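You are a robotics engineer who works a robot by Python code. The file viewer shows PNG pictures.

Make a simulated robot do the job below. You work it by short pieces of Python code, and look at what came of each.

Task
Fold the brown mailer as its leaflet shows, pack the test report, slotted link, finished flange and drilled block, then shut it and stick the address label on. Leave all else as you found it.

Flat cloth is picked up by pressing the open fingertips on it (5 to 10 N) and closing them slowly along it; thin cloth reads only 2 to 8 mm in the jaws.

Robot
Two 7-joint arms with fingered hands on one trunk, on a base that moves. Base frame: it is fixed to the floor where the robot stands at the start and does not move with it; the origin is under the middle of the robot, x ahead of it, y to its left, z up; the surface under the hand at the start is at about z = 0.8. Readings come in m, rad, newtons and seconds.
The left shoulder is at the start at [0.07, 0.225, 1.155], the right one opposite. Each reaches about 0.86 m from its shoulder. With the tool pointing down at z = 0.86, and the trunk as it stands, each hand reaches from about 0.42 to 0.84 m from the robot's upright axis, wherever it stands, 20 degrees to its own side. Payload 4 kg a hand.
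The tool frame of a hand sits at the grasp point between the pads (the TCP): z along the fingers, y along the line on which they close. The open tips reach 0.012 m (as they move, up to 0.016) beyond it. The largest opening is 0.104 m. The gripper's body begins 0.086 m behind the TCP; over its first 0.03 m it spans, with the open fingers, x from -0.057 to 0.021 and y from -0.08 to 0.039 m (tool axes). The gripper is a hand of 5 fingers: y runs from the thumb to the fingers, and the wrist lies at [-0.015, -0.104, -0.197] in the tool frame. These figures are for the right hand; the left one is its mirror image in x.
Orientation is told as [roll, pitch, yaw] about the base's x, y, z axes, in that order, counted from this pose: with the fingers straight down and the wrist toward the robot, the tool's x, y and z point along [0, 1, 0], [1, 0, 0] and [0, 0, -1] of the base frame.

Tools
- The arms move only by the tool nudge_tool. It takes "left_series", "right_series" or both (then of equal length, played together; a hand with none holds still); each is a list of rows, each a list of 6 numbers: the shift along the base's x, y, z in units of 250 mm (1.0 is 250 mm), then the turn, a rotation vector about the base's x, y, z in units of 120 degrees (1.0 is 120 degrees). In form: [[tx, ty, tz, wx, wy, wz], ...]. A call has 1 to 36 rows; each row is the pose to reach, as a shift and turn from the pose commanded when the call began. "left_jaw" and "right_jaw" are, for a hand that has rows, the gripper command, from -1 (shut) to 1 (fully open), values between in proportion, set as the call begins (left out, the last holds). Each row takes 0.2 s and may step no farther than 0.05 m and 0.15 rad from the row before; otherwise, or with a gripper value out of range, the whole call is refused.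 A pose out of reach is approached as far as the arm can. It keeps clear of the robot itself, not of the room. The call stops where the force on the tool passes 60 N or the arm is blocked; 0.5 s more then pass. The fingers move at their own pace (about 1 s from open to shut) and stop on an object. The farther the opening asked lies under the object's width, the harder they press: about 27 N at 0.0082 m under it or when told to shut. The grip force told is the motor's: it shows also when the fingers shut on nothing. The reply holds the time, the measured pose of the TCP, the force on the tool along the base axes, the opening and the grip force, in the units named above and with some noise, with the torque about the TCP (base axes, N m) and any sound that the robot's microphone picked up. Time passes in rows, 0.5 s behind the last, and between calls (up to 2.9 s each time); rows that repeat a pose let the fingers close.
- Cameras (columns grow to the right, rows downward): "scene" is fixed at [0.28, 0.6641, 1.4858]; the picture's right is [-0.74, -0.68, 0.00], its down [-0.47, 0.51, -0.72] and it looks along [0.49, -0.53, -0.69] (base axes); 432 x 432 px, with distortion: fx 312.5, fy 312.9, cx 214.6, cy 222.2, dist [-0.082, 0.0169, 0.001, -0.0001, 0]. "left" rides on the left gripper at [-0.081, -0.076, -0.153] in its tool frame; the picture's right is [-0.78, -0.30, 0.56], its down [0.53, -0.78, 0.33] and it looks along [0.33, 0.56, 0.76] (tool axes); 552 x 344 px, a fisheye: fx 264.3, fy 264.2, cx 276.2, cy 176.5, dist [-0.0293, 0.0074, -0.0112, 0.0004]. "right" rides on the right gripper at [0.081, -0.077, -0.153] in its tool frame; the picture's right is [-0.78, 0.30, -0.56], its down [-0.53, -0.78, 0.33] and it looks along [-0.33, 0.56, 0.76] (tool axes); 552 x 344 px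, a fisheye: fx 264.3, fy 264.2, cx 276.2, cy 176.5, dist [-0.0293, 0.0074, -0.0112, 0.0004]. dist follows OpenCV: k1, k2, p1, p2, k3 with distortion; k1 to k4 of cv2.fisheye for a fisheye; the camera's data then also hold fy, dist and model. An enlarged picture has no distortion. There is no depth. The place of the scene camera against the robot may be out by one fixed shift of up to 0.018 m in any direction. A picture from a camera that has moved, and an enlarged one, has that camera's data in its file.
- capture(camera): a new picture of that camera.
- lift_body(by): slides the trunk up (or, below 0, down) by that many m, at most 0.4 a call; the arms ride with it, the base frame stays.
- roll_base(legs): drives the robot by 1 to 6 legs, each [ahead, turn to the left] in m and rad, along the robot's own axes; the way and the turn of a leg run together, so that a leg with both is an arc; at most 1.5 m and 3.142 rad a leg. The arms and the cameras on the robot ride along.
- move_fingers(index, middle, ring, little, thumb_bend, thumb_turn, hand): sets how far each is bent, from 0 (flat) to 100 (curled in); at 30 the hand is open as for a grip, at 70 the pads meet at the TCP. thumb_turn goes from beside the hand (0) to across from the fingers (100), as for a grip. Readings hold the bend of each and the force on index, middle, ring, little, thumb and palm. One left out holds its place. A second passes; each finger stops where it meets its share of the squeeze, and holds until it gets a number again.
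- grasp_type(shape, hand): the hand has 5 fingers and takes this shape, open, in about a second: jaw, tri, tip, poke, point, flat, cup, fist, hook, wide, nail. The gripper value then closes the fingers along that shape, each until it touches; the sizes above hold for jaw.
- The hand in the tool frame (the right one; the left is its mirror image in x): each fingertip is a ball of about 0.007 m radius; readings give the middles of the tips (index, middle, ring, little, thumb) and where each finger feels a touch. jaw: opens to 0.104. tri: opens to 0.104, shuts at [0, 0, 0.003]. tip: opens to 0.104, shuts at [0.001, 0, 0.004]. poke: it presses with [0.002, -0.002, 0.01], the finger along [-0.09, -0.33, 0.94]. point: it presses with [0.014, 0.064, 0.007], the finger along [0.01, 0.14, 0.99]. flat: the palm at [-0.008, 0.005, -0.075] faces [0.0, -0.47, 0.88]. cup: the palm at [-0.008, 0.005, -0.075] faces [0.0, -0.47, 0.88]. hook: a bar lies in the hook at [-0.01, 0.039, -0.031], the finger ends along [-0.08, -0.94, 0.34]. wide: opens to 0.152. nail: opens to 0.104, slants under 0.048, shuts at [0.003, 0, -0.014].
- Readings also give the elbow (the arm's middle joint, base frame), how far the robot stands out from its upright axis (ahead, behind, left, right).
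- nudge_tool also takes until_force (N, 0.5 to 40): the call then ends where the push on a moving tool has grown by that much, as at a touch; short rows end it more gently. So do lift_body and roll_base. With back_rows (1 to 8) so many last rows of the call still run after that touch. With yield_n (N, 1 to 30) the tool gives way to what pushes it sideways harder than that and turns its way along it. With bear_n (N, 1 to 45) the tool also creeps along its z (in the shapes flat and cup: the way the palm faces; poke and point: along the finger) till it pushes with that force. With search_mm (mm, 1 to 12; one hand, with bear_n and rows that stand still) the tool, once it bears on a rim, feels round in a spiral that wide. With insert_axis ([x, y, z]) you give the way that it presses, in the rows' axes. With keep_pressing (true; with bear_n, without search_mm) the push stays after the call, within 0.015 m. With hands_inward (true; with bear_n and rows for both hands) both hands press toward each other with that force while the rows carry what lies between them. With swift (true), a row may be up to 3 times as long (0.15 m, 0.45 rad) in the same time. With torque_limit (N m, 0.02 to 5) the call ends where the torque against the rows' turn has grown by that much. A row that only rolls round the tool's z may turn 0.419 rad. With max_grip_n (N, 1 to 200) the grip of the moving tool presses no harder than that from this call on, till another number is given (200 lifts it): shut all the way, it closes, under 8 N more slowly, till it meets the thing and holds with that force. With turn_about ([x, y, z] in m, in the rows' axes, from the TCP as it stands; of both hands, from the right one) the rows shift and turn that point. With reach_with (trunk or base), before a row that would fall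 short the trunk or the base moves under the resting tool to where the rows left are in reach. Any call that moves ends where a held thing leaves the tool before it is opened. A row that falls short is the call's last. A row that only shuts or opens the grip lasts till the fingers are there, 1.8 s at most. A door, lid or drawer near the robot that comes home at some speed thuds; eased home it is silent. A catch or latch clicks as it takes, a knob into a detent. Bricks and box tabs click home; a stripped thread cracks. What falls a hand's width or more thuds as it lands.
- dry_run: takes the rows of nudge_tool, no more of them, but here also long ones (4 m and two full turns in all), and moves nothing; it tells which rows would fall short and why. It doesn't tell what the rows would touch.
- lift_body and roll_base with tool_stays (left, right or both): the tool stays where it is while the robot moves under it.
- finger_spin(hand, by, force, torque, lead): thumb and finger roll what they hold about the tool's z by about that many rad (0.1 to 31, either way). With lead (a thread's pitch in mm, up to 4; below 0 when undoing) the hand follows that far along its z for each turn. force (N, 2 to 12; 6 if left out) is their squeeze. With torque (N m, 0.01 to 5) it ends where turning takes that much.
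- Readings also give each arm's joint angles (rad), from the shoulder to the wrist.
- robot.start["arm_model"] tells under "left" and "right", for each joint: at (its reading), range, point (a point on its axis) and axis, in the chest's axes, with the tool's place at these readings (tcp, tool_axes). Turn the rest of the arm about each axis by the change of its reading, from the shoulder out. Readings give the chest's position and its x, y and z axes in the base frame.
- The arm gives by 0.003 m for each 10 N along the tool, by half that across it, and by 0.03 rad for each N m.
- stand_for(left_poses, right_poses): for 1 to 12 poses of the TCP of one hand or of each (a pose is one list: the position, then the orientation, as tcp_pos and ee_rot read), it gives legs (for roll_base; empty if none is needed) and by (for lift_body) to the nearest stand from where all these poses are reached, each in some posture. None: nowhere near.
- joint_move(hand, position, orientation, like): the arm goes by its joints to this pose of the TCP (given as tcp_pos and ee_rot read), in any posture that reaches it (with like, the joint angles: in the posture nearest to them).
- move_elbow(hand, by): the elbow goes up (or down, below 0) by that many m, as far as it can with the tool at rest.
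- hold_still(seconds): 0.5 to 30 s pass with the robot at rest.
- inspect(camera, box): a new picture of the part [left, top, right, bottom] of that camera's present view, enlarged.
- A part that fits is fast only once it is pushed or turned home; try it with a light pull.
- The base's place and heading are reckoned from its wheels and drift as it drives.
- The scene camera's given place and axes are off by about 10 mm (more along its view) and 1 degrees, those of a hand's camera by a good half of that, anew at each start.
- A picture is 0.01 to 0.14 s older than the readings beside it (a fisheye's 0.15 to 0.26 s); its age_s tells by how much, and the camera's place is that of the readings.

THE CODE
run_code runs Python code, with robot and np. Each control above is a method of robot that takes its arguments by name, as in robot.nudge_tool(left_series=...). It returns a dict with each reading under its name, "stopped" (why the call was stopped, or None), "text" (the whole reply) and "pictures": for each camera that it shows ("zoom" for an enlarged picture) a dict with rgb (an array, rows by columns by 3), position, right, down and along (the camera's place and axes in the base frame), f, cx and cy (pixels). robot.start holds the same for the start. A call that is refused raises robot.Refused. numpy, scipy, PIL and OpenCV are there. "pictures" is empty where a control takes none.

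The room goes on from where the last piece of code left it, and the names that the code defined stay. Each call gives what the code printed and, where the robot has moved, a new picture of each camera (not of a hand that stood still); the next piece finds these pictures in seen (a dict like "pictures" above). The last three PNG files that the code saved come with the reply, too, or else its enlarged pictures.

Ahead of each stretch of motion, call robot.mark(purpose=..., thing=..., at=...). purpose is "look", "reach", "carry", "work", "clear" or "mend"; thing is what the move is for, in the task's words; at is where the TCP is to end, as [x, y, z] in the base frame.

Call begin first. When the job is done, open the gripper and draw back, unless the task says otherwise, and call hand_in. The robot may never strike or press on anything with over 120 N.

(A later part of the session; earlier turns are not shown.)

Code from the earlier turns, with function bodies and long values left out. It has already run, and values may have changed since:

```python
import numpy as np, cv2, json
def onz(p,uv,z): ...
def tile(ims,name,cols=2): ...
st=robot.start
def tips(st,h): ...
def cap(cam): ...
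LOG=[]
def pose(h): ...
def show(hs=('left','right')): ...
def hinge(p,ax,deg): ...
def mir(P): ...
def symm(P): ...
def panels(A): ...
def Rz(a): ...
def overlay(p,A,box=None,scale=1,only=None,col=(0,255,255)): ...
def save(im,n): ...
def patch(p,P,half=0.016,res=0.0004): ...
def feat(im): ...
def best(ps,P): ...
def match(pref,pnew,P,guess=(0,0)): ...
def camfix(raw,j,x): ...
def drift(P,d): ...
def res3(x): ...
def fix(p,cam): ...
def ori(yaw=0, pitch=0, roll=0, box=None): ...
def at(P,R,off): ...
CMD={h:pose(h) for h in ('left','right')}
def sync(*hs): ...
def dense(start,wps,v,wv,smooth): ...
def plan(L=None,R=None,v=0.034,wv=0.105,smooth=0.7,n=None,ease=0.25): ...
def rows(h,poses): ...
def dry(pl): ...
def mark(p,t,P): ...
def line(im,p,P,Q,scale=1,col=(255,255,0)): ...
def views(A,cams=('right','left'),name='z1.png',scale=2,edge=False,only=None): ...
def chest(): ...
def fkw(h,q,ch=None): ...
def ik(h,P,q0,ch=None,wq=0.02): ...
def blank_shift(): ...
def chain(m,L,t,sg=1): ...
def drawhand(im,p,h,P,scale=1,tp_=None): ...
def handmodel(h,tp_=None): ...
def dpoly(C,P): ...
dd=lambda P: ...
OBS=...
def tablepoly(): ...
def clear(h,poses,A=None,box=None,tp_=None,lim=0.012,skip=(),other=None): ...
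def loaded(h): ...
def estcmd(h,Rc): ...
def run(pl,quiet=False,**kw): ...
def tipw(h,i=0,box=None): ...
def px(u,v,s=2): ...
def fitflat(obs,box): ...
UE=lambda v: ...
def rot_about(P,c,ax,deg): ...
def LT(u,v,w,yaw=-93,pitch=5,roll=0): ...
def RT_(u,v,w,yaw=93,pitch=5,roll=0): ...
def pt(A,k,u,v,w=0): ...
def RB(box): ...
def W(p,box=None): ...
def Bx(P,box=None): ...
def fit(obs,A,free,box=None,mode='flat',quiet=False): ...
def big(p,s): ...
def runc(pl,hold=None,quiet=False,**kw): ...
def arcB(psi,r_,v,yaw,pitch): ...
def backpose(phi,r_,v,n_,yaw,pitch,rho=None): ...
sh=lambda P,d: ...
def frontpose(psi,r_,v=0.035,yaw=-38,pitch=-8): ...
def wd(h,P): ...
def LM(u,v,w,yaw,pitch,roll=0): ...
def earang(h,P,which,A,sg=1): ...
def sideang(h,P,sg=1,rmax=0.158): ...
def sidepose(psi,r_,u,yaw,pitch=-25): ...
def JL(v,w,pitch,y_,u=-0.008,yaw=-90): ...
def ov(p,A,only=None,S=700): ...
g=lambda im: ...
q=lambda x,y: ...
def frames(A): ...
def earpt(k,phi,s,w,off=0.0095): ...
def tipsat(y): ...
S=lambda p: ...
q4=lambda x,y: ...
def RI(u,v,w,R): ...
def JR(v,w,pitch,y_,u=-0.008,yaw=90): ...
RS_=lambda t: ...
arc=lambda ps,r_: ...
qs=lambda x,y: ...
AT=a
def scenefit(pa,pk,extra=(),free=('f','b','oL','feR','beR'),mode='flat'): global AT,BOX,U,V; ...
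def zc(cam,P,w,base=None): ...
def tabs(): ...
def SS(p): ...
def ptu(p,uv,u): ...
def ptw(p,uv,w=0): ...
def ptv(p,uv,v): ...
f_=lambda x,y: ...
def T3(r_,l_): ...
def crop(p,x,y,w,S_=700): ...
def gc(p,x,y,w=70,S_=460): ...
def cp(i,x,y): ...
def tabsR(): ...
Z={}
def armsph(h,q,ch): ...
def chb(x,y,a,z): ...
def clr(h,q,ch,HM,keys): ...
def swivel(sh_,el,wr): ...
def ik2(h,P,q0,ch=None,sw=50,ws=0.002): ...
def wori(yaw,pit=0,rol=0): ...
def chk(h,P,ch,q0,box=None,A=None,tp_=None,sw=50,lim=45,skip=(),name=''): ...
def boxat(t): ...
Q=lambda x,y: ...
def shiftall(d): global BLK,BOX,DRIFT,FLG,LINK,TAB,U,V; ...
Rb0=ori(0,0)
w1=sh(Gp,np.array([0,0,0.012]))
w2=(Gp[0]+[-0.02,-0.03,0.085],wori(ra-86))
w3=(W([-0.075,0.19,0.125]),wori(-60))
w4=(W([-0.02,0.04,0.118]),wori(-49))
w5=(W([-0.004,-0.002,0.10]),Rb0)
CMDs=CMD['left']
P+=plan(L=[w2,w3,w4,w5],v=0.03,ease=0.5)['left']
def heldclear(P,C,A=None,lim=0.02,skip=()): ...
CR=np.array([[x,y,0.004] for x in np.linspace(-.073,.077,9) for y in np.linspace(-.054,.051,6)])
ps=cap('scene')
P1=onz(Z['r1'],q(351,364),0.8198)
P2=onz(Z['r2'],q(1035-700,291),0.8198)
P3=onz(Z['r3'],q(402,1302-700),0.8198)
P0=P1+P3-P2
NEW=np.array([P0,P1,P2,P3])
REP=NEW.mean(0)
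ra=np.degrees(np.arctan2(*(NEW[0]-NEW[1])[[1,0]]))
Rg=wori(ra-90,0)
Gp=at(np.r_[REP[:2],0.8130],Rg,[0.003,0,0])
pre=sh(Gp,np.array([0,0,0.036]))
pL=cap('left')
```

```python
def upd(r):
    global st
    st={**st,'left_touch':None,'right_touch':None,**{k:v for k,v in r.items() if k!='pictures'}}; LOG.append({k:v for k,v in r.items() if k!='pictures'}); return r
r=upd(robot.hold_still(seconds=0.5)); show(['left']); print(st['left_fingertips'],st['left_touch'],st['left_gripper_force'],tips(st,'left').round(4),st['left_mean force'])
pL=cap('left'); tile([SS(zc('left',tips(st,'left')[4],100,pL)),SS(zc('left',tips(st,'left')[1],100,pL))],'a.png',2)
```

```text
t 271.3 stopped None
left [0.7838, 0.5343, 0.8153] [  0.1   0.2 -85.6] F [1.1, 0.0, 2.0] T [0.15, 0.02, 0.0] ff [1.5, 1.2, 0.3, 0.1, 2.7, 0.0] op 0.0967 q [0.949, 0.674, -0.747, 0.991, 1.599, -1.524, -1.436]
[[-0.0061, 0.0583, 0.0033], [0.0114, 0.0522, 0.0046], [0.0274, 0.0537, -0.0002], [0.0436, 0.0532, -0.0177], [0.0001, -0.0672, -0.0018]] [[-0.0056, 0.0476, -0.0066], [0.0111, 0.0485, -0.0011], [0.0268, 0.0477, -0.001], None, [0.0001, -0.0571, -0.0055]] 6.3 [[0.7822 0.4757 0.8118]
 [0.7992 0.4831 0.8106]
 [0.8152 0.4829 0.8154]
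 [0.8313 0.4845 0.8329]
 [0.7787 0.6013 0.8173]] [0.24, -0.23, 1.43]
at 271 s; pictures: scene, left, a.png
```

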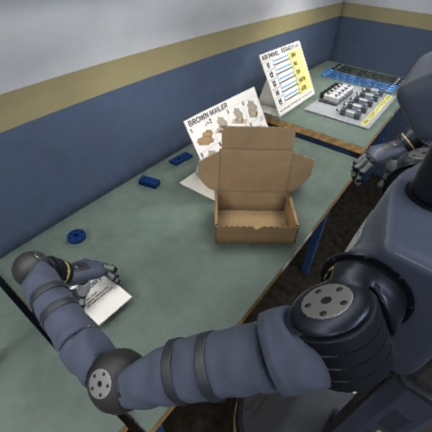

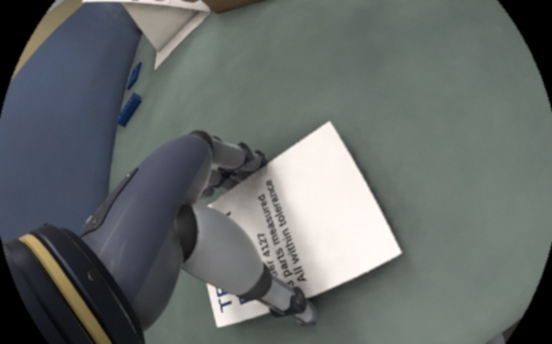

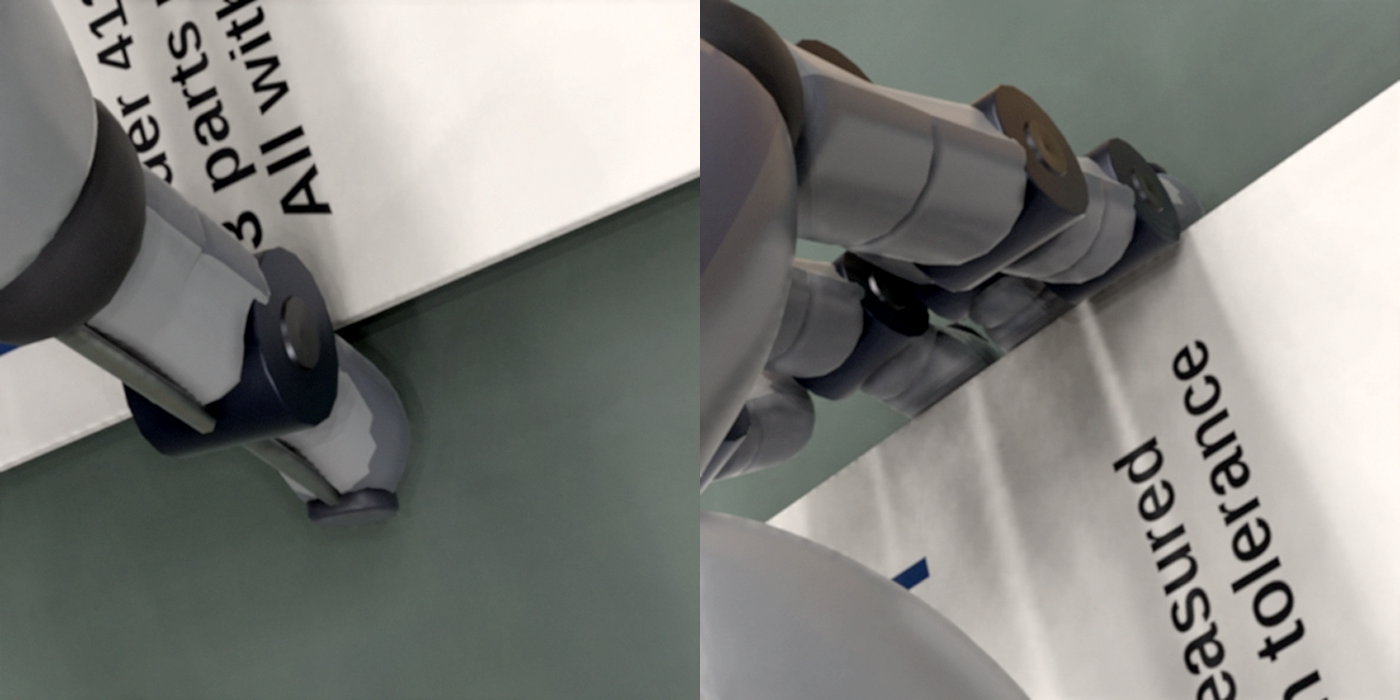

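```python
G0=CMD['left']; print(G0[0])
mark('carry','test report',W([-0.003,-0.002,0.012]))
r=run({'left':[sh(G0,np.array([0,0,z_])) for z_ in (0.003,0.007,0.012,0.017)]}); print(st['left_fingertips'],st['left_touch'],st['left_gripper_force'],st['left_mean force'])
pL=cap('left'); tile([SS(zc('left',tips(st,'left')[4],100,pL)),SS(zc('left',tips(st,'left')[1],100,pL)),SS(zc('scene',REP,70))],'a.png',2)
```

```text
[0.7848 0.535  0.8127]
t 272.6 stopped None
left [0.785, 0.5358, 0.832] [  0.1   0.2 -85.6] F [0.1, 0.4, 2.2] T [0.09, 0.04, -0.03] ff [1.0, 0.3, 0.1, 0.0, 2.3, 0.0] op 0.0867 q [0.969, 0.682, -0.74, 1.011, 1.602, -1.548, -1.41]
[[-0.0061, 0.0467, 0.0056], [0.0115, 0.0451, 0.0038], [0.0277, 0.0507, 0.0001], [0.0426, 0.0471, -0.0142], [0.0012, -0.0419, 0.0045]] [[-0.0056, 0.0419, -0.0033], None, None, None, [0.0014, -0.0411, 0.0115]] 9.8 [0.24, -0.23, 1.43]
at 273 s; pictures: scene, left, a.png
```

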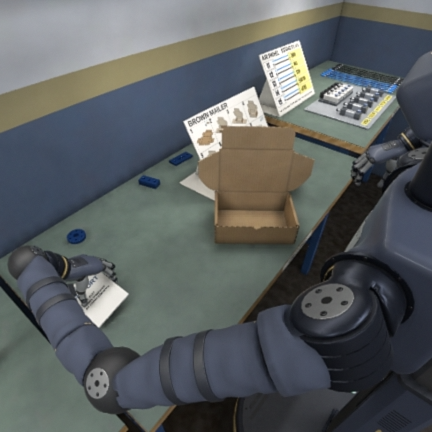

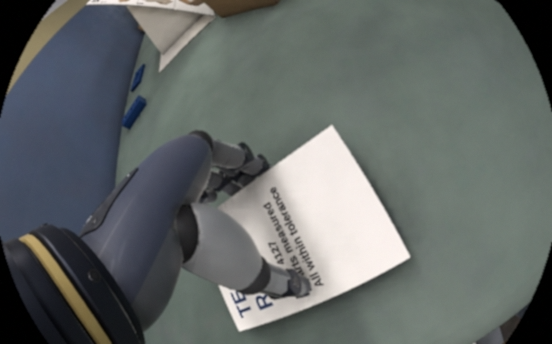

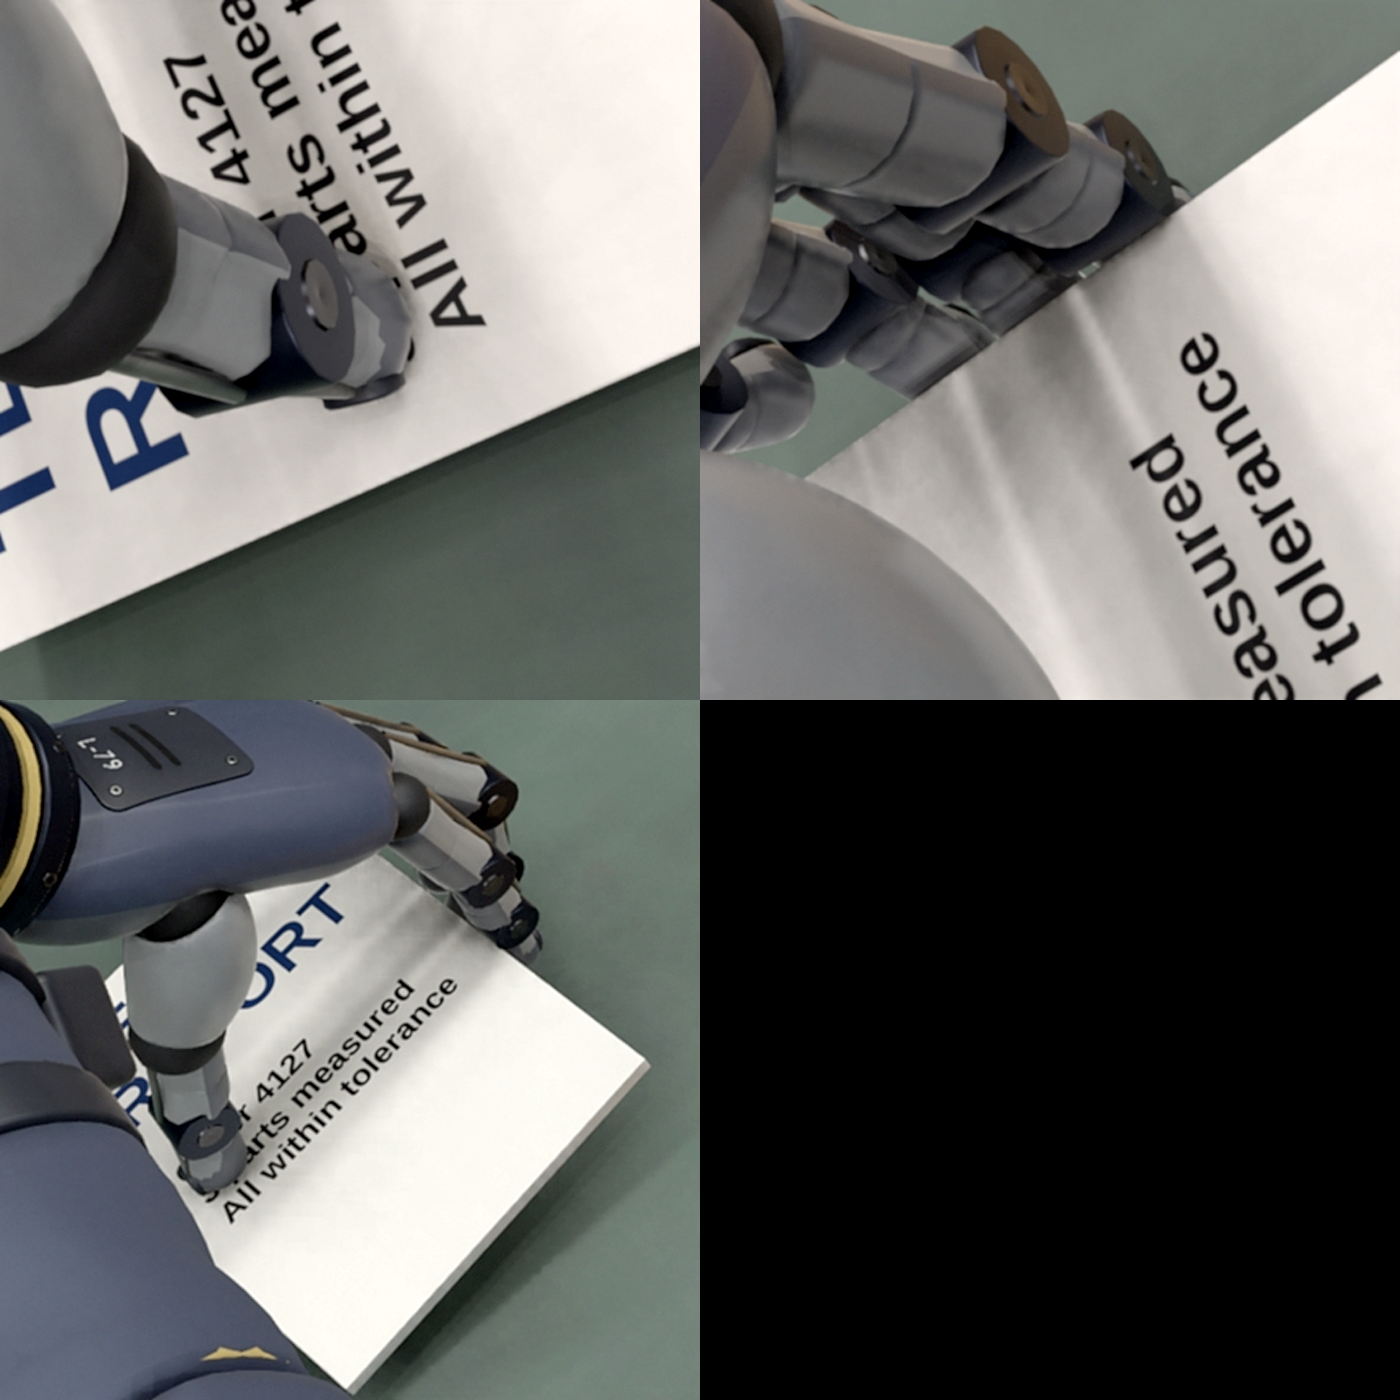

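```python
r=robot.capture(camera='left'); print({k:v for k,v in r.items() if k not in('pictures',)})
pL=cap('left'); tile([S(pL),SS(zc('left',tips(st,'left')[1],130,pL)),SS(zc('scene',REP,80)),SS(zc('right',REP,92))],'a.png',2)
for l in LOG:
    for h in ('left','right'):
        if l[h+'_shape']=='fingers': print(l['time'],h,l[h+'_bend'],l[h+'_fingertips'],l[h+'_finger forces'])
```

```text
-0.0085, -0.067], [0.0045, -0.0552, 0.0029]] [0.7, 0.0, 0.0, 0.1, 4.7, 0.0]
57.6 left [0.0, 100.0, 100.0, 100.0, 98.0, 87.0] [[-0.0146, 0.0982, -0.0272], [0.0095, -0.0072, -0.0582], [0.0255, -0.0107, -0.0618], [0.0363, -0.01, -0.0661], [-0.0178, 0.0299, -0.0256]] [1.9, 0.6, 0.0, 0.0, 0.1, 1.0]
57.6 right [0.0, 100.0, 100.0, 100.0, 29.0, 97.0] [[0.0096, 0.1051, -0.0369], [-0.0099, -0.0065, -0.058], [-0.025, -0.0083, -0.063], [-0.0358, -0.0085, -0.067], [-0.0009, -0.0591, 0.0014]] [2.1, 0.0, 0.0, 0.0, 0.1, 0.0]
60.4 left [9.0, 100.0, 100.0, 100.0, 98.0, 87.0] [[-0.0077, 0.0881, -0.0166], [0.0095, -0.0072, -0.0582], [0.0255, -0.0107, -0.0618], [0.0363, -0.01, -0.0661], [-0.0178, 0.0299, -0.0256]] [7.0, 0.1, 0.1, 0.1, 1.1, 0.0]
60.4 right [0.0, 100.0, 100.0, 100.0, 14.0, 97.0] [[0.0078, 0.0962, -0.0236], [-0.0099, -0.0065, -0.058], [-0.025, -0.0083, -0.063], [-0.0358, -0.0085, -0.067], [-0.0018, -0.0593, 0.0007]] [10.3, 0.0, 0.0, 0.0, 0.0, 0.1]
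61.3 left [0.0, 100.0, 100.0, 100.0, 98.0, 87.0] [[-0.0188, 0.1004, -0.0313], [0.0095, -0.0072, -0.0582], [0.0255, -0.0107, -0.0618], [0.0363, -0.01, -0.0661], [-0.0182, 0.031, -0.0269]] [10.6, 0.0, 0.0, 0.0, 0.0, 0.1]
61.3 right [4.0, 100.0, 100.0, 100.0, 14.0, 97.0] [[0.0153, 0.092, -0.0191], [-0.0099, -0.0065, -0.058], [-0.025, -0.0083, -0.063], [-0.0358, -0.0085, -0.067], [-0.0018, -0.0593, 0.0007]] [5.2, 0.0, 0.0, 0.0, 0.1, 0.0]
63.4 left [0.0, 100.0, 100.0, 100.0, 97.0, 87.0] [[-0.0125, 0.0956, -0.0254], [0.0095, -0.0072, -0.0582], [0.0255, -0.0107, -0.0618], [0.0363, -0.01, -0.0661], [-0.018, 0.0289, -0.025]] [0.0, 0.1, 0.1, 0.1, 3.2, 0.0]
63.4 right [0.0, 100.0, 100.0, 100.0, 14.0, 97.0] [[0.0208, 0.0986, -0.0278], [-0.0099, -0.0065, -0.058], [-0.025, -0.0083, -0.063], [-0.0358, -0.0085, -0.067], [-0.0018, -0.0593, 0.0007]] [2.2, 0.1, 0.0, 0.1, 0.0, 0.1]
66.5 left [0.0, 100.0, 100.0, 100.0, 98.0, 87.0] [[-0.0125, 0.0956, -0.0254], [0.0095, -0.0072, -0.0582], [0.0255, -0.0107, -0.0618], [0.0363, -0.01, -0.0661], [-0.0181, 0.0304, -0.0263]] [0.1, 0.0, 0.0, 0.1, 0.0, 0.1]
66.5 right [0.0, 100.0, 100.0, 100.0, 14.0, 97.0] [[0.0122, 0.095, -0.0239], [-0.0099, -0.0065, -0.058], [-0.025, -0.0083, -0.063], [-0.0358, -0.0085, -0.067], [-0.0018, -0.0593, 0.0007]] [11.8, 0.1, 0.0, 0.0, 0.0, 0.0]
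69.0 left [2.0, 100.0, 100.0, 100.0, 98.0, 87.0] [[-0.0106, 0.0951, -0.0244], [0.0095, -0.0072, -0.0582], [0.0255, -0.0107, -0.0618], [0.0363, -0.01, -0.0661], [-0.0181, 0.0304, -0.0263]] [2.2, 0.0, 0.1, 0.0, 0.1, 0.0]
69.0 right [0.0, 100.0, 100.0, 100.0, 14.0, 97.0] [[0.0109, 0.0968, -0.0252], [-0.0099, -0.0065, -0.058], [-0.025, -0.0083, -0.063], [-0.0358, -0.0085, -0.067], [-0.0018, -0.0593, 0.0007]] [9.5, 0.0, 0.0, 0.0, 0.0, 0.1]
71.7 left [0.0, 100.0, 100.0, 100.0, 98.0, 87.0] [[-0.0123, 0.0966, -0.0252], [0.0095, -0.0072, -0.0582], [0.0255, -0.0107, -0.0618], [0.0363, -0.01, -0.0661], [-0.0181, 0.0304, -0.0263]] [0.0, 0.1, 0.0, 0.0, 0.0, 0.1]
71.7 right [0.0, 100.0, 100.0, 100.0, 14.0, 97.0] [[0.0114, 0.0967, -0.0258], [-0.0099, -0.0065, -0.058], [-0.025, -0.0083, -0.063], [-0.0358, -0.0085, -0.067], [-0.0018, -0.0593, 0.0007]] [9.1, 0.0, 0.0, 0.1, 0.0, 0.0]
72.6 right [0.0, 100.0, 100.0, 100.0, 14.0, 97.0] [[0.0134, 0.0979, -0.0272], [-0.0099, -0.0065, -0.058], [-0.025, -0.0083, -0.063], [-0.0358, -0.0085, -0.067], [-0.0018, -0.0593, 0.0007]] [8.7, 0.0, 0.1, 0.1, 0.1, 0.0]
73.2 right [0.0, 100.0, 100.0, 100.0, 14.0, 97.0] [[0.0105, 0.0978, -0.0256], [-0.0099, -0.0065, -0.058], [-0.025, -0.0083, -0.063], [-0.0358, -0.0085, -0.067], [-0.0018, -0.0593, 0.0007]] [9.1, 0.0, 0.1, 0.0, 0.0, 0.0]
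77.2 right [0.0, 100.0, 100.0, 100.0, 14.0, 97.0] [[0.0118, 0.0965, -0.0253], [-0.0099, -0.0065, -0.058], [-0.025, -0.0083, -0.063], [-0.0358, -0.0085, -0.067], [-0.0018, -0.0593, 0.0007]] [9.5, 0.0, 0.1, 0.0, 0.0, 0.0]
79.5 right [0.0, 100.0, 100.0, 100.0, 14.0, 97.0] [[0.0121, 0.1017, -0.0322], [-0.0099, -0.0065, -0.058], [-0.025, -0.0083, -0.063], [-0.0358, -0.0085, -0.067], [-0.0018, -0.0593, 0.0007]] [8.7, 0.1, 0.0, 0.1, 0.0, 0.1]
81.2 right [0.0, 100.0, 100.0, 100.0, 14.0, 97.0] [[0.0116, 0.0995, -0.028], [-0.0099, -0.0065, -0.058], [-0.025, -0.0083, -0.063], [-0.0358, -0.0085, -0.067], [-0.0018, -0.0593, 0.0007]] [9.6, 0.0, 0.0, 0.0, 0.0, 0.1]
85.2 right [0.0, 100.0, 100.0, 100.0, 14.0, 97.0] [[0.0115, 0.0966, -0.0239], [-0.0099, -0.0065, -0.058], [-0.025, -0.0083, -0.063], [-0.0358, -0.0085, -0.067], [-0.0018, -0.0593, 0.0007]] [0.0, 0.1, 0.0, 0.0, 0.0, 0.0]
86.5 right [0.0, 100.0, 100.0, 100.0, 14.0, 97.0] [[0.0107, 0.0977, -0.0263], [-0.0099, -0.0065, -0.058], [-0.025, -0.0083, -0.063], [-0.0358, -0.0085, -0.067], [-0.0018, -0.0593, 0.0007]] [11.3, 0.0, 0.0, 0.1, 0.1, 0.1]
88.6 right [2.0, 100.0, 100.0, 100.0, 14.0, 97.0] [[0.0126, 0.0936, -0.0227], [-0.0099, -0.0065, -0.058], [-0.025, -0.0083, -0.063], [-0.0358, -0.0085, -0.067], [-0.0018, -0.0593, 0.0007]] [14.0, 0.1, 0.1, 0.1, 0.0, 0.0]
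92.4 right [0.0, 100.0, 100.0, 100.0, 14.0, 97.0] [[0.0117, 0.0995, -0.0286], [-0.0099, -0.0065, -0.058], [-0.025, -0.0083, -0.063], [-0.0358, -0.0085, -0.067], [-0.0018, -0.0593, 0.0007]] [9.2, 0.0, 0.0, 0.1, 0.0, 0.0]
96.4 right [0.0, 100.0, 100.0, 100.0, 14.0, 97.0] [[0.0119, 0.0967, -0.0253], [-0.0099, -0.0065, -0.058], [-0.025, -0.0083, -0.063], [-0.0358, -0.0085, -0.067], [-0.0018, -0.0593, 0.0007]] [0.6, 0.0, 0.1, 0.0, 0.0, 0.0]
97.3 right [0.0, 100.0, 100.0, 100.0, 14.0, 97.0] [[0.0125, 0.0958, -0.0241], [-0.0099, -0.0065, -0.058], [-0.025, -0.0083, -0.063], [-0.0358, -0.0085, -0.067], [-0.0018, -0.0593, 0.0007]] [13.2, 0.0, 0.0, 0.0, 0.0, 0.0]
99.8 right [0.0, 100.0, 100.0, 100.0, 14.0, 97.0] [[0.0134, 0.0962, -0.0244], [-0.0099, -0.0065, -0.058], [-0.025, -0.0083, -0.063], [-0.0358, -0.0085, -0.067], [-0.0018, -0.0593, 0.0007]] [12.6, 0.0, 0.0, 0.0, 0.0, 0.0]
102.3 right [0.0, 100.0, 100.0, 100.0, 14.0, 97.0] [[0.0144, 0.0973, -0.0258], [-0.0099, -0.0065, -0.058], [-0.025, -0.0083, -0.063], [-0.0358, -0.0085, -0.067], [-0.0018, -0.0593, 0.0007]] [9.4, 0.1, 0.1, 0.0, 0.0, 0.1]
105.0 right [0.0, 100.0, 100.0, 100.0, 14.0, 97.0] [[0.0115, 0.0994, -0.0281], [-0.0099, -0.0065, -0.058], [-0.025, -0.0083, -0.063], [-0.0358, -0.0085, -0.067], [-0.0018, -0.0593, 0.0007]] [10.1, 0.0, 0.0, 0.0, 0.0, 0.1]
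109.5 right [0.0, 100.0, 100.0, 100.0, 14.0, 97.0] [[0.0128, 0.0959, -0.0248], [-0.0099, -0.0065, -0.058], [-0.025, -0.0083, -0.063], [-0.0358, -0.0085, -0.067], [-0.0018, -0.0593, 0.0007]] [11.2, 0.0, 0.0, 0.1, 0.0, 0.0]
113.3 right [0.0, 100.0, 100.0, 100.0, 14.0, 97.0] [[0.0113, 0.0975, -0.0271], [-0.0099, -0.0065, -0.058], [-0.025, -0.0083, -0.063], [-0.0358, -0.0085, -0.067], [-0.0018, -0.0593, 0.0007]] [10.1, 0.0, 0.0, 0.0, 0.0, 0.1]
116.2 right [0.0, 100.0, 100.0, 100.0, 14.0, 97.0] [[0.0119, 0.097, -0.0254], [-0.0099, -0.0065, -0.058], [-0.025, -0.0083, -0.063], [-0.0358, -0.0085, -0.067], [-0.0018, -0.0593, 0.0007]] [11.0, 0.0, 0.0, 0.1, 0.0, 0.0]
118.2 right [0.0, 100.0, 100.0, 100.0, 14.0, 97.0] [[0.0122, 0.1012, -0.0312], [-0.0099, -0.0065, -0.058], [-0.025, -0.0083, -0.063], [-0.0358, -0.0085, -0.067], [-0.0018, -0.0593, 0.0007]] [7.3, 0.1, 0.1, 0.0, 0.1, 0.0]
119.1 right [0.0, 100.0, 100.0, 100.0, 14.0, 97.0] [[0.0119, 0.1, -0.03], [-0.0099, -0.0065, -0.058], [-0.025, -0.0083, -0.063], [-0.0358, -0.0085, -0.067], [-0.0018, -0.0593, 0.0007]] [8.1, 0.1, 0.0, 0.0, 0.0, 0.1]
121.5 right [0.0, 100.0, 100.0, 100.0, 14.0, 97.0] [[0.0117, 0.0971, -0.0251], [-0.0099, -0.0065, -0.058], [-0.025, -0.0083, -0.063], [-0.0358, -0.0085, -0.067], [-0.0018, -0.0593, 0.0007]] [12.5, 0.0, 0.1, 0.0, 0.0, 0.1]
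124.0 right [0.0, 100.0, 100.0, 100.0, 14.0, 97.0] [[0.0117, 0.0974, -0.027], [-0.0099, -0.0065, -0.058], [-0.025, -0.0083, -0.063], [-0.0358, -0.0085, -0.067], [-0.0018, -0.0593, 0.0007]] [11.6, 0.0, 0.0, 0.0, 0.0, 0.1]
128.2 right [0.0, 100.0, 100.0, 100.0, 14.0, 97.0] [[0.0126, 0.0958, -0.0249], [-0.0099, -0.0065, -0.058], [-0.025, -0.0083, -0.063], [-0.0358, -0.0085, -0.067], [-0.0018, -0.0593, 0.0007]] [0.1, 0.0, 0.2, 0.0, 0.1, 0.1]
at 273 s; pictures: a.png
```

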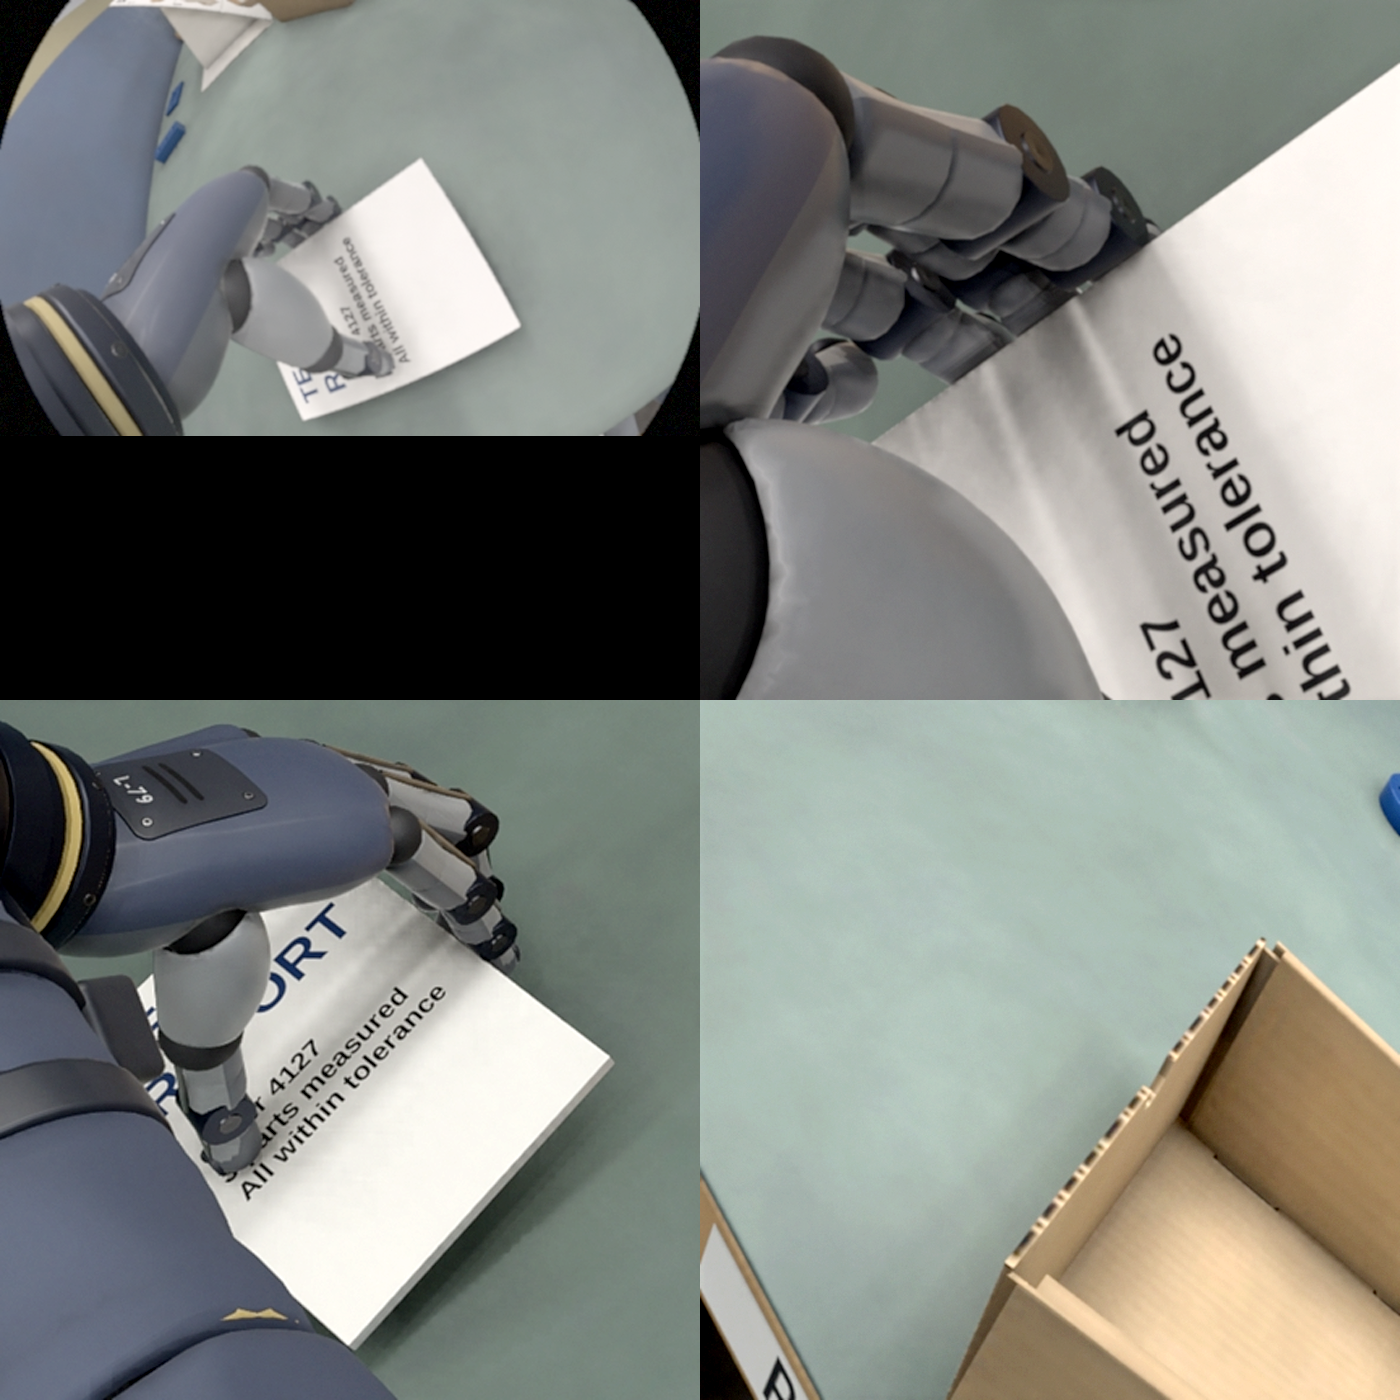

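```python
G1=CMD['left']; print(G1[0])
mark('mend','test report',G1[0]+[0,0.006,-0.008])
r=run({'left':[sh(G1,np.array([0,0.001,0.0])),sh(G1,np.array([0,0.004,-0.003])),sh(G1,np.array([0,0.006,-0.006]))]},left_jaw=0.8); print(st['left_fingertips'],st['left_touch'])
pL=cap('left')
for k,i in (('r1',1),('r2',2),('r3',3)): Z[k]=zc('left',OBS['report'][i],92,pL)
Z['rs']=zc('scene',REP,70)
tile([SS(Z[k]) for k in ('r1','r2','r3','rs')],'a.png',2)
```

```text
[0.7848 0.535  0.8297]
t 274.3 stopped None
left [0.7843, 0.5405, 0.8244] [ -0.1   0.1 -85.6] F [-0.8, -0.2, -0.1] T [0.03, 0.02, 0.02] ff [0.0, 0.0, 0.1, 0.1, 0.0, 0.0] op 0.14 q [0.962, 0.682, -0.738, 0.988, 1.602, -1.545, -1.436]
[[-0.0061, 0.0752, -0.0081], [0.0106, 0.0749, -0.0067], [0.027, 0.076, -0.0101], [0.0426, 0.0714, -0.0306], [-0.0002, -0.0767, -0.008]] None
at 274 s; pictures: scene, left, a.png
```

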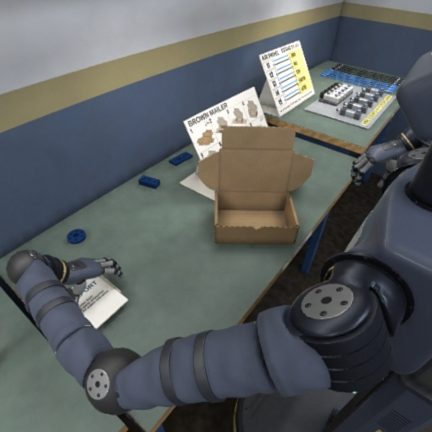

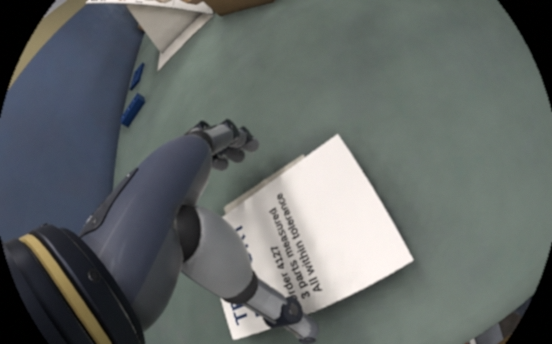

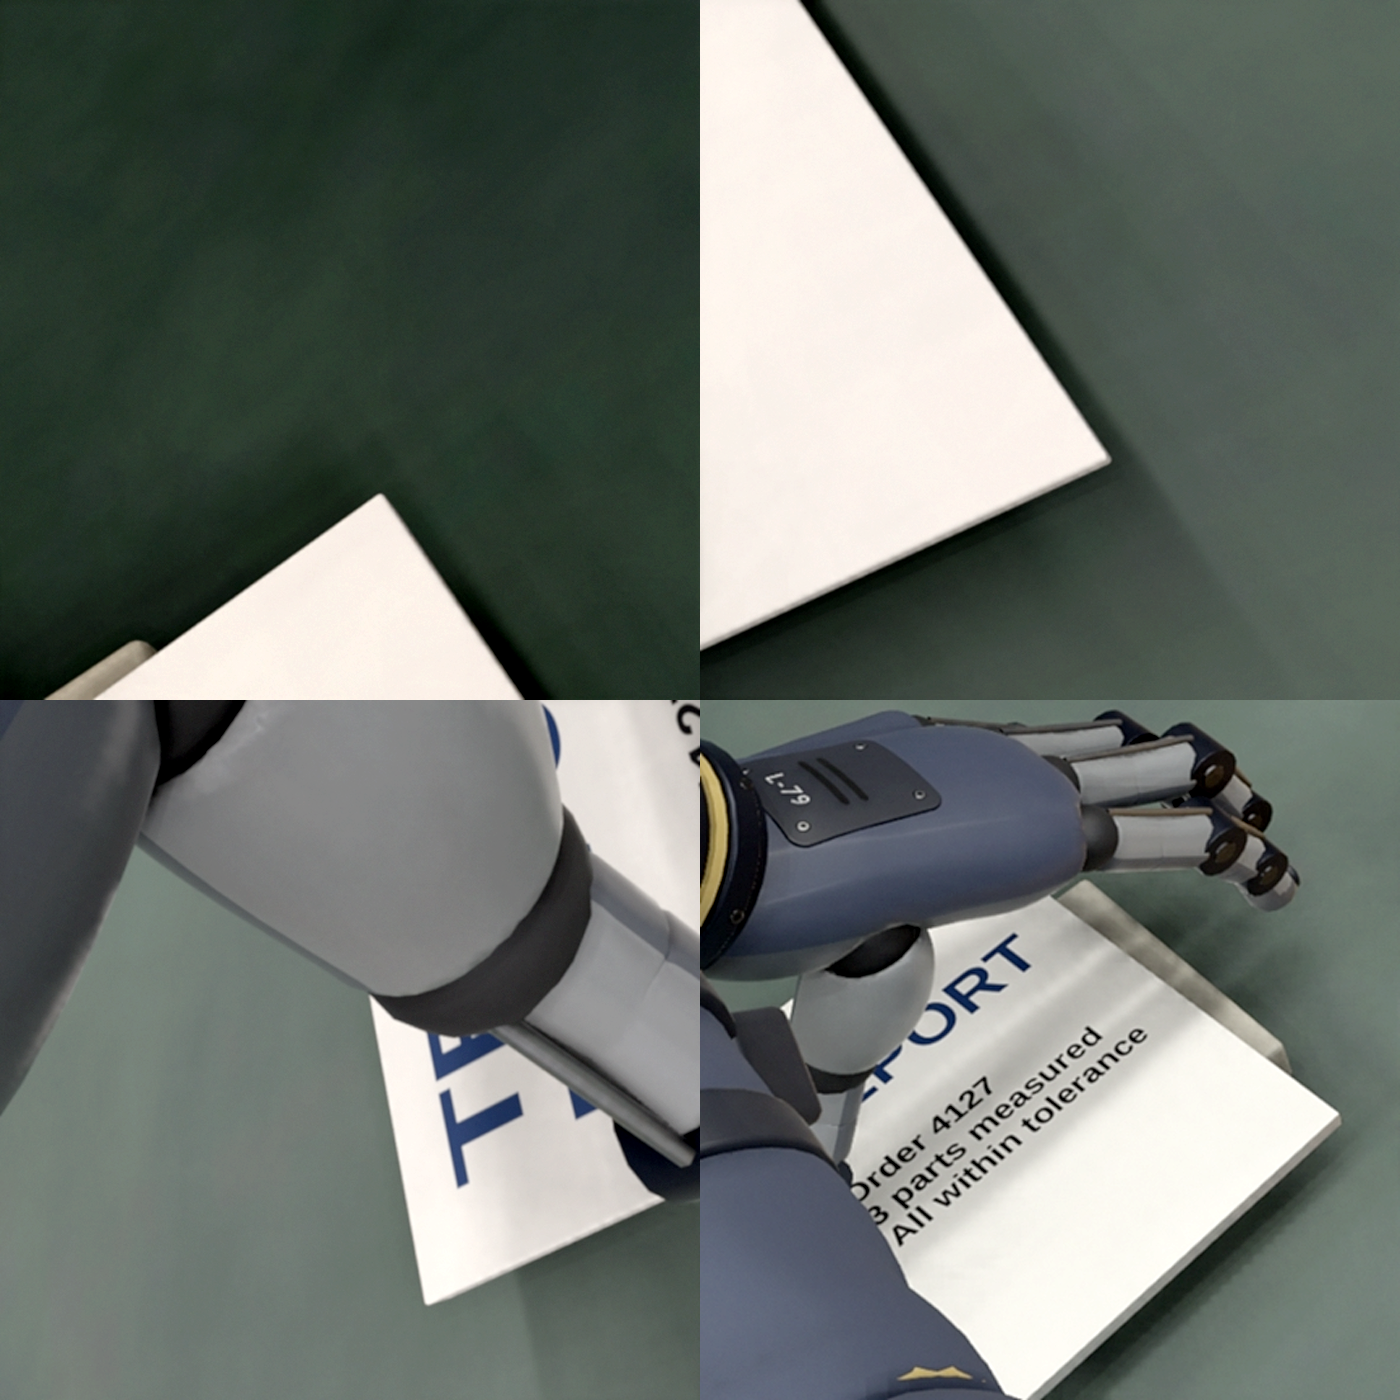

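```python
P1=onz(Z['r1'],q(381,494),0.8198); P2=onz(Z['r2'],q(1109-700,459),0.8198); P3=onz(Z['r3'],q(427,1303-700),0.8198)
NEW=np.array([P1+P3-P2,P1,P2,P3]); print(NEW.round(4),np.linalg.norm(np.diff(NEW,axis=0),axis=1).round(4))
OBS['report']=NEW; REP=NEW.mean(0); ra=np.degrees(np.arctan2(*(NEW[0]-NEW[1])[[1,0]])); print(REP,ra)
for zz in (0.8158,):
    print('riser L cam',[onz(Z['r1'],q(*uv),zz).round(4) for uv in ((137,640),(48,698))])
    print('riser scene',[onz(Z['rs'],qs(uv[0]-700,uv[1]-700),zz).round(4) for uv in ((1085,880),(1283,1046))], 'rep',onz(Z['rs'],qs(639,413),0.8198).round(4))
print('orig centre',np.array([0.79125,0.52966]))
```

```text
[[0.8642 0.5079 0.8198]
 [0.7164 0.4919 0.8198]
 [0.7048 0.5966 0.8198]
 [0.8526 0.6126 0.8198]] [0.1487 0.1053 0.1487]
[0.78452828 0.55226781 0.8198    ] 6.201384554464523
riser L cam [array([0.7494, 0.4892, 0.8158]), array([0.7625, 0.4898, 0.8158])]
riser scene [array([0.8344, 0.4968, 0.8158]), array([0.746 , 0.4911, 0.8158])] rep [0.7146 0.4944 0.8198]
orig centre [0.79125 0.52966]
at 274 s; pictures: none, as the robot has not moved
```

```python
Rg=wori(ra-90-0.5,-1.5); ydir=np.array([-np.sin(np.radians(ra)),np.cos(np.radians(ra)),0])
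Ga=at(np.r_[REP[:2],0.8160]+0.005*ydir,Rg,[0.003,0,0]); Gb=sh(Ga,-0.0245*ydir)
mark('mend','test report',Gb[0])
r=run({'left':[((CMD['left'][0]+Ga[0])/2+[0,0,0.003],Rg),Ga]})
r=upd(robot.move_fingers(hand='left',thumb_bend=34,index=20,middle=20,ring=20,little=15)); print(st['left_fingertips'],st['left_touch'],tips(st,'left').round(4))
r=run(plan(L=[Gb],v=0.007)); print(st['left_fingertips'],st['left_touch'],tips(st,'left').round(4))
pL=cap('left'); tile([SS(zc('left',tips(st,'left')[4],100,pL)),SS(zc('left',tips(st,'left')[1],130,pL)),SS(zc('scene',REP,70)),S(pL)],'a.png',2)
```

```text
t 275.2 stopped None
left [0.7813, 0.5578, 0.8181] [  0.1  -1.5 -84.1] F [-0.1, -0.5, 0.0] T [0.0, 0.02, 0.03] ff [0.1, 0.1, 0.0, 0.0, 0.0, 0.0] op 0.14 q [0.935, 0.707, -0.71, 0.967, 1.627, -1.536, -1.47]
[[-0.0067, 0.0709, -0.0026], [0.011, 0.0716, 0.0011], [0.0295, 0.0705, -0.0048], [0.0475, 0.0671, -0.0264], [0.0169, -0.0536, 0.0012]] [None, [0.0106, 0.0656, 0.0035], None, None, None] [[0.781  0.4867 0.823 ]
 [0.7987 0.4877 0.8194]
 [0.8169 0.4909 0.8254]
 [0.8343 0.4968 0.8469]
 [0.7916 0.6128 0.8157]]
t 277.9 stopped None
left [0.7837, 0.5307, 0.8147] [  0.1  -1.5 -84.1] F [-0.1, -0.5, 0.4] T [0.01, 0.0, -0.02] ff [0.1, 0.1, 0.0, 0.0, 0.3, 0.0] op 0.1148 q [0.92, 0.682, -0.716, 1.019, 1.609, -1.508, -1.41]
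[[-0.0077, 0.0731, -0.004], [0.0105, 0.0761, 0.0007], [0.0292, 0.0733, -0.0049], [0.0475, 0.0671, -0.0264], [0.0186, -0.0537, -0.0001]] None [[0.7836 0.4573 0.8207]
 [0.802  0.4561 0.8161]
 [0.8203 0.461  0.8216]
 [0.8378 0.4696 0.8429]
 [0.7966 0.586  0.8134]]
at 278 s; pictures: scene, left, a.png
```

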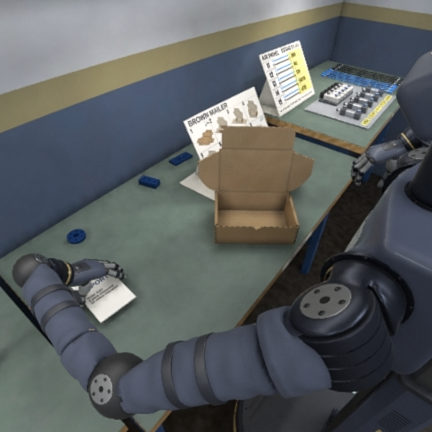

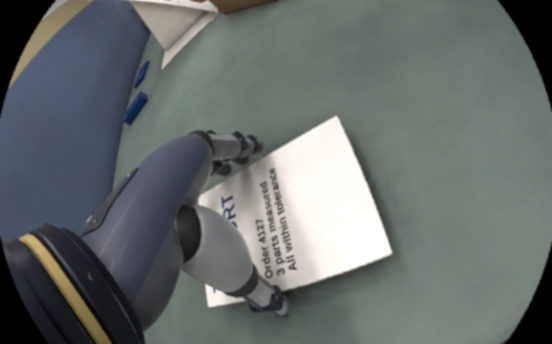

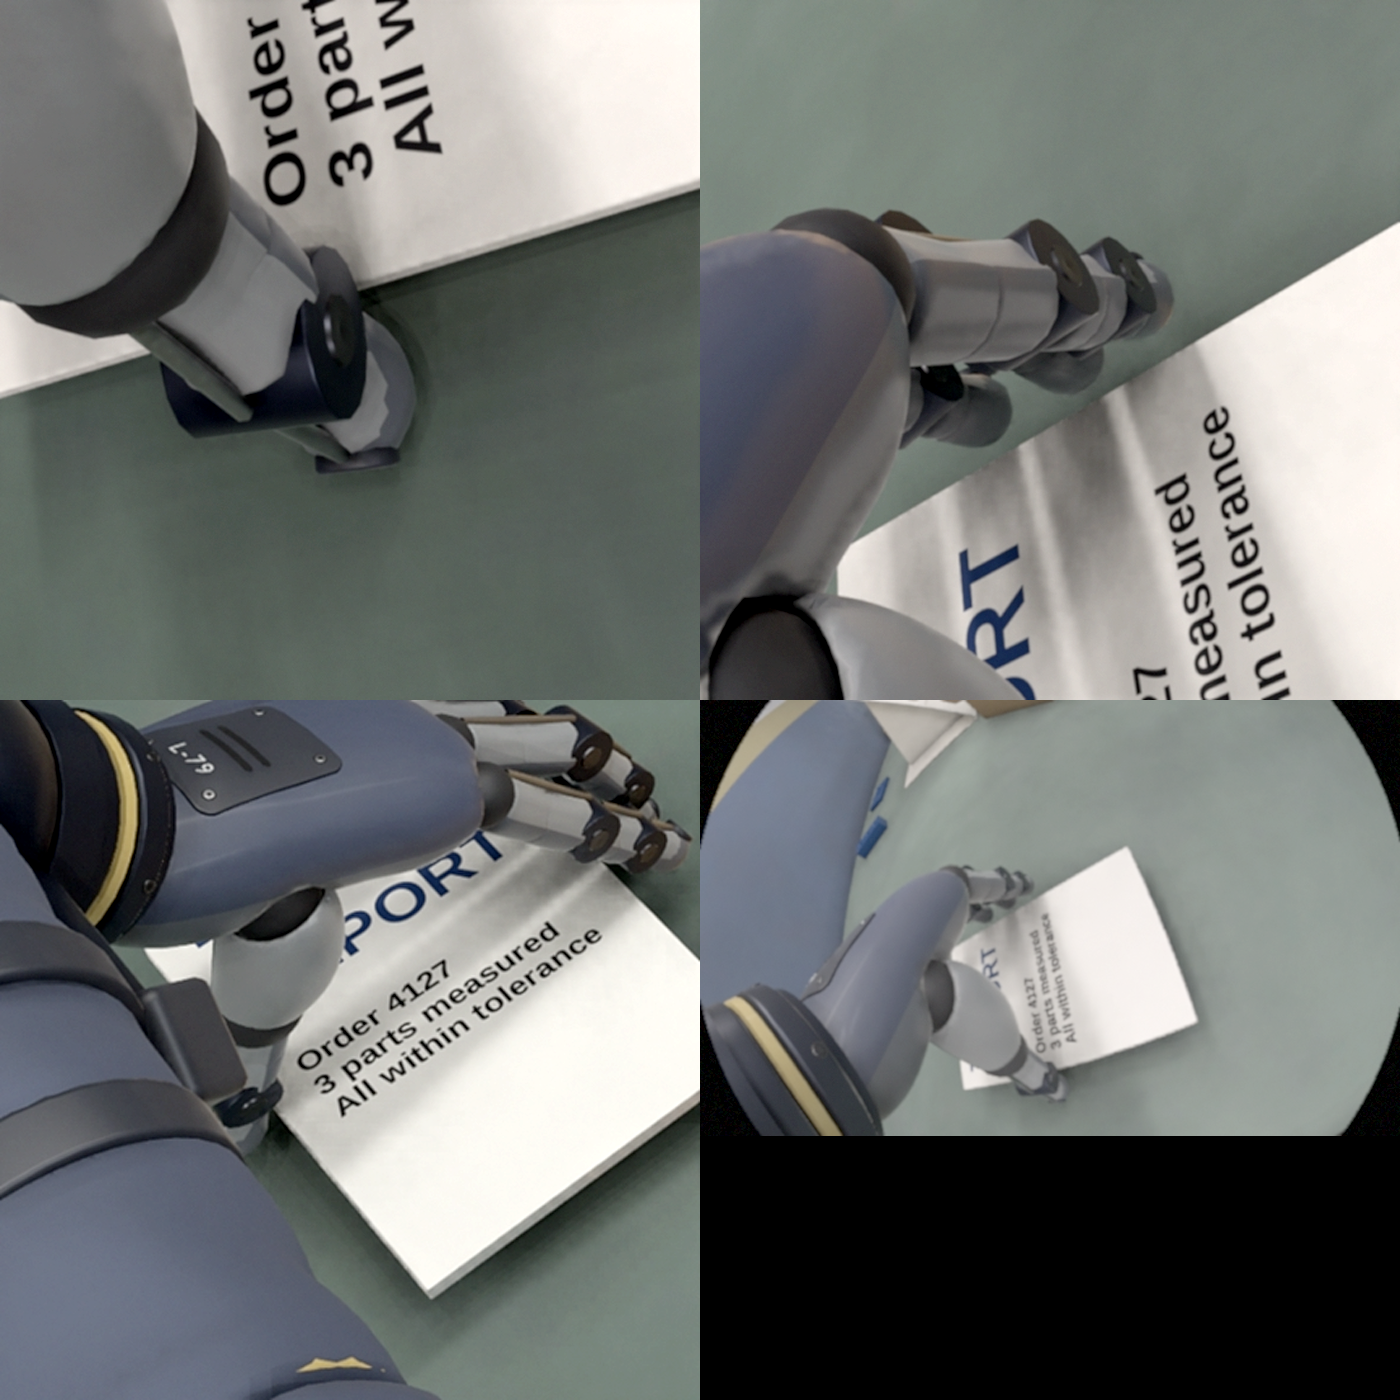

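```python
pL=cap('left')
def corner(p,uv,z,w=92):
    return zc('left',onz(p,uv,z),w,p)
Z['r1']=corner(pL,(337,116),0.82); Z['r2']=corner(pL,(392,254),0.82); Z['r3']=corner(pL,(208,306),0.82)
tile([SS(Z[k]) for k in ('r1','r2','r3')],'a.png',3)
```

```text
at 278 s; pictures: none, as the robot has not moved
```

View a.png

```text
The path a.png is not an absolute path, it should start with `/`. Maybe you meant /a.png?
```

```python
tile([SS(Z[k]) for k in ('r1','r2','r3')],'c.png',2)
import os; print(os.getcwd())
```

```text
/workdir/runs/start0
at 278 s; pictures: c.png
```

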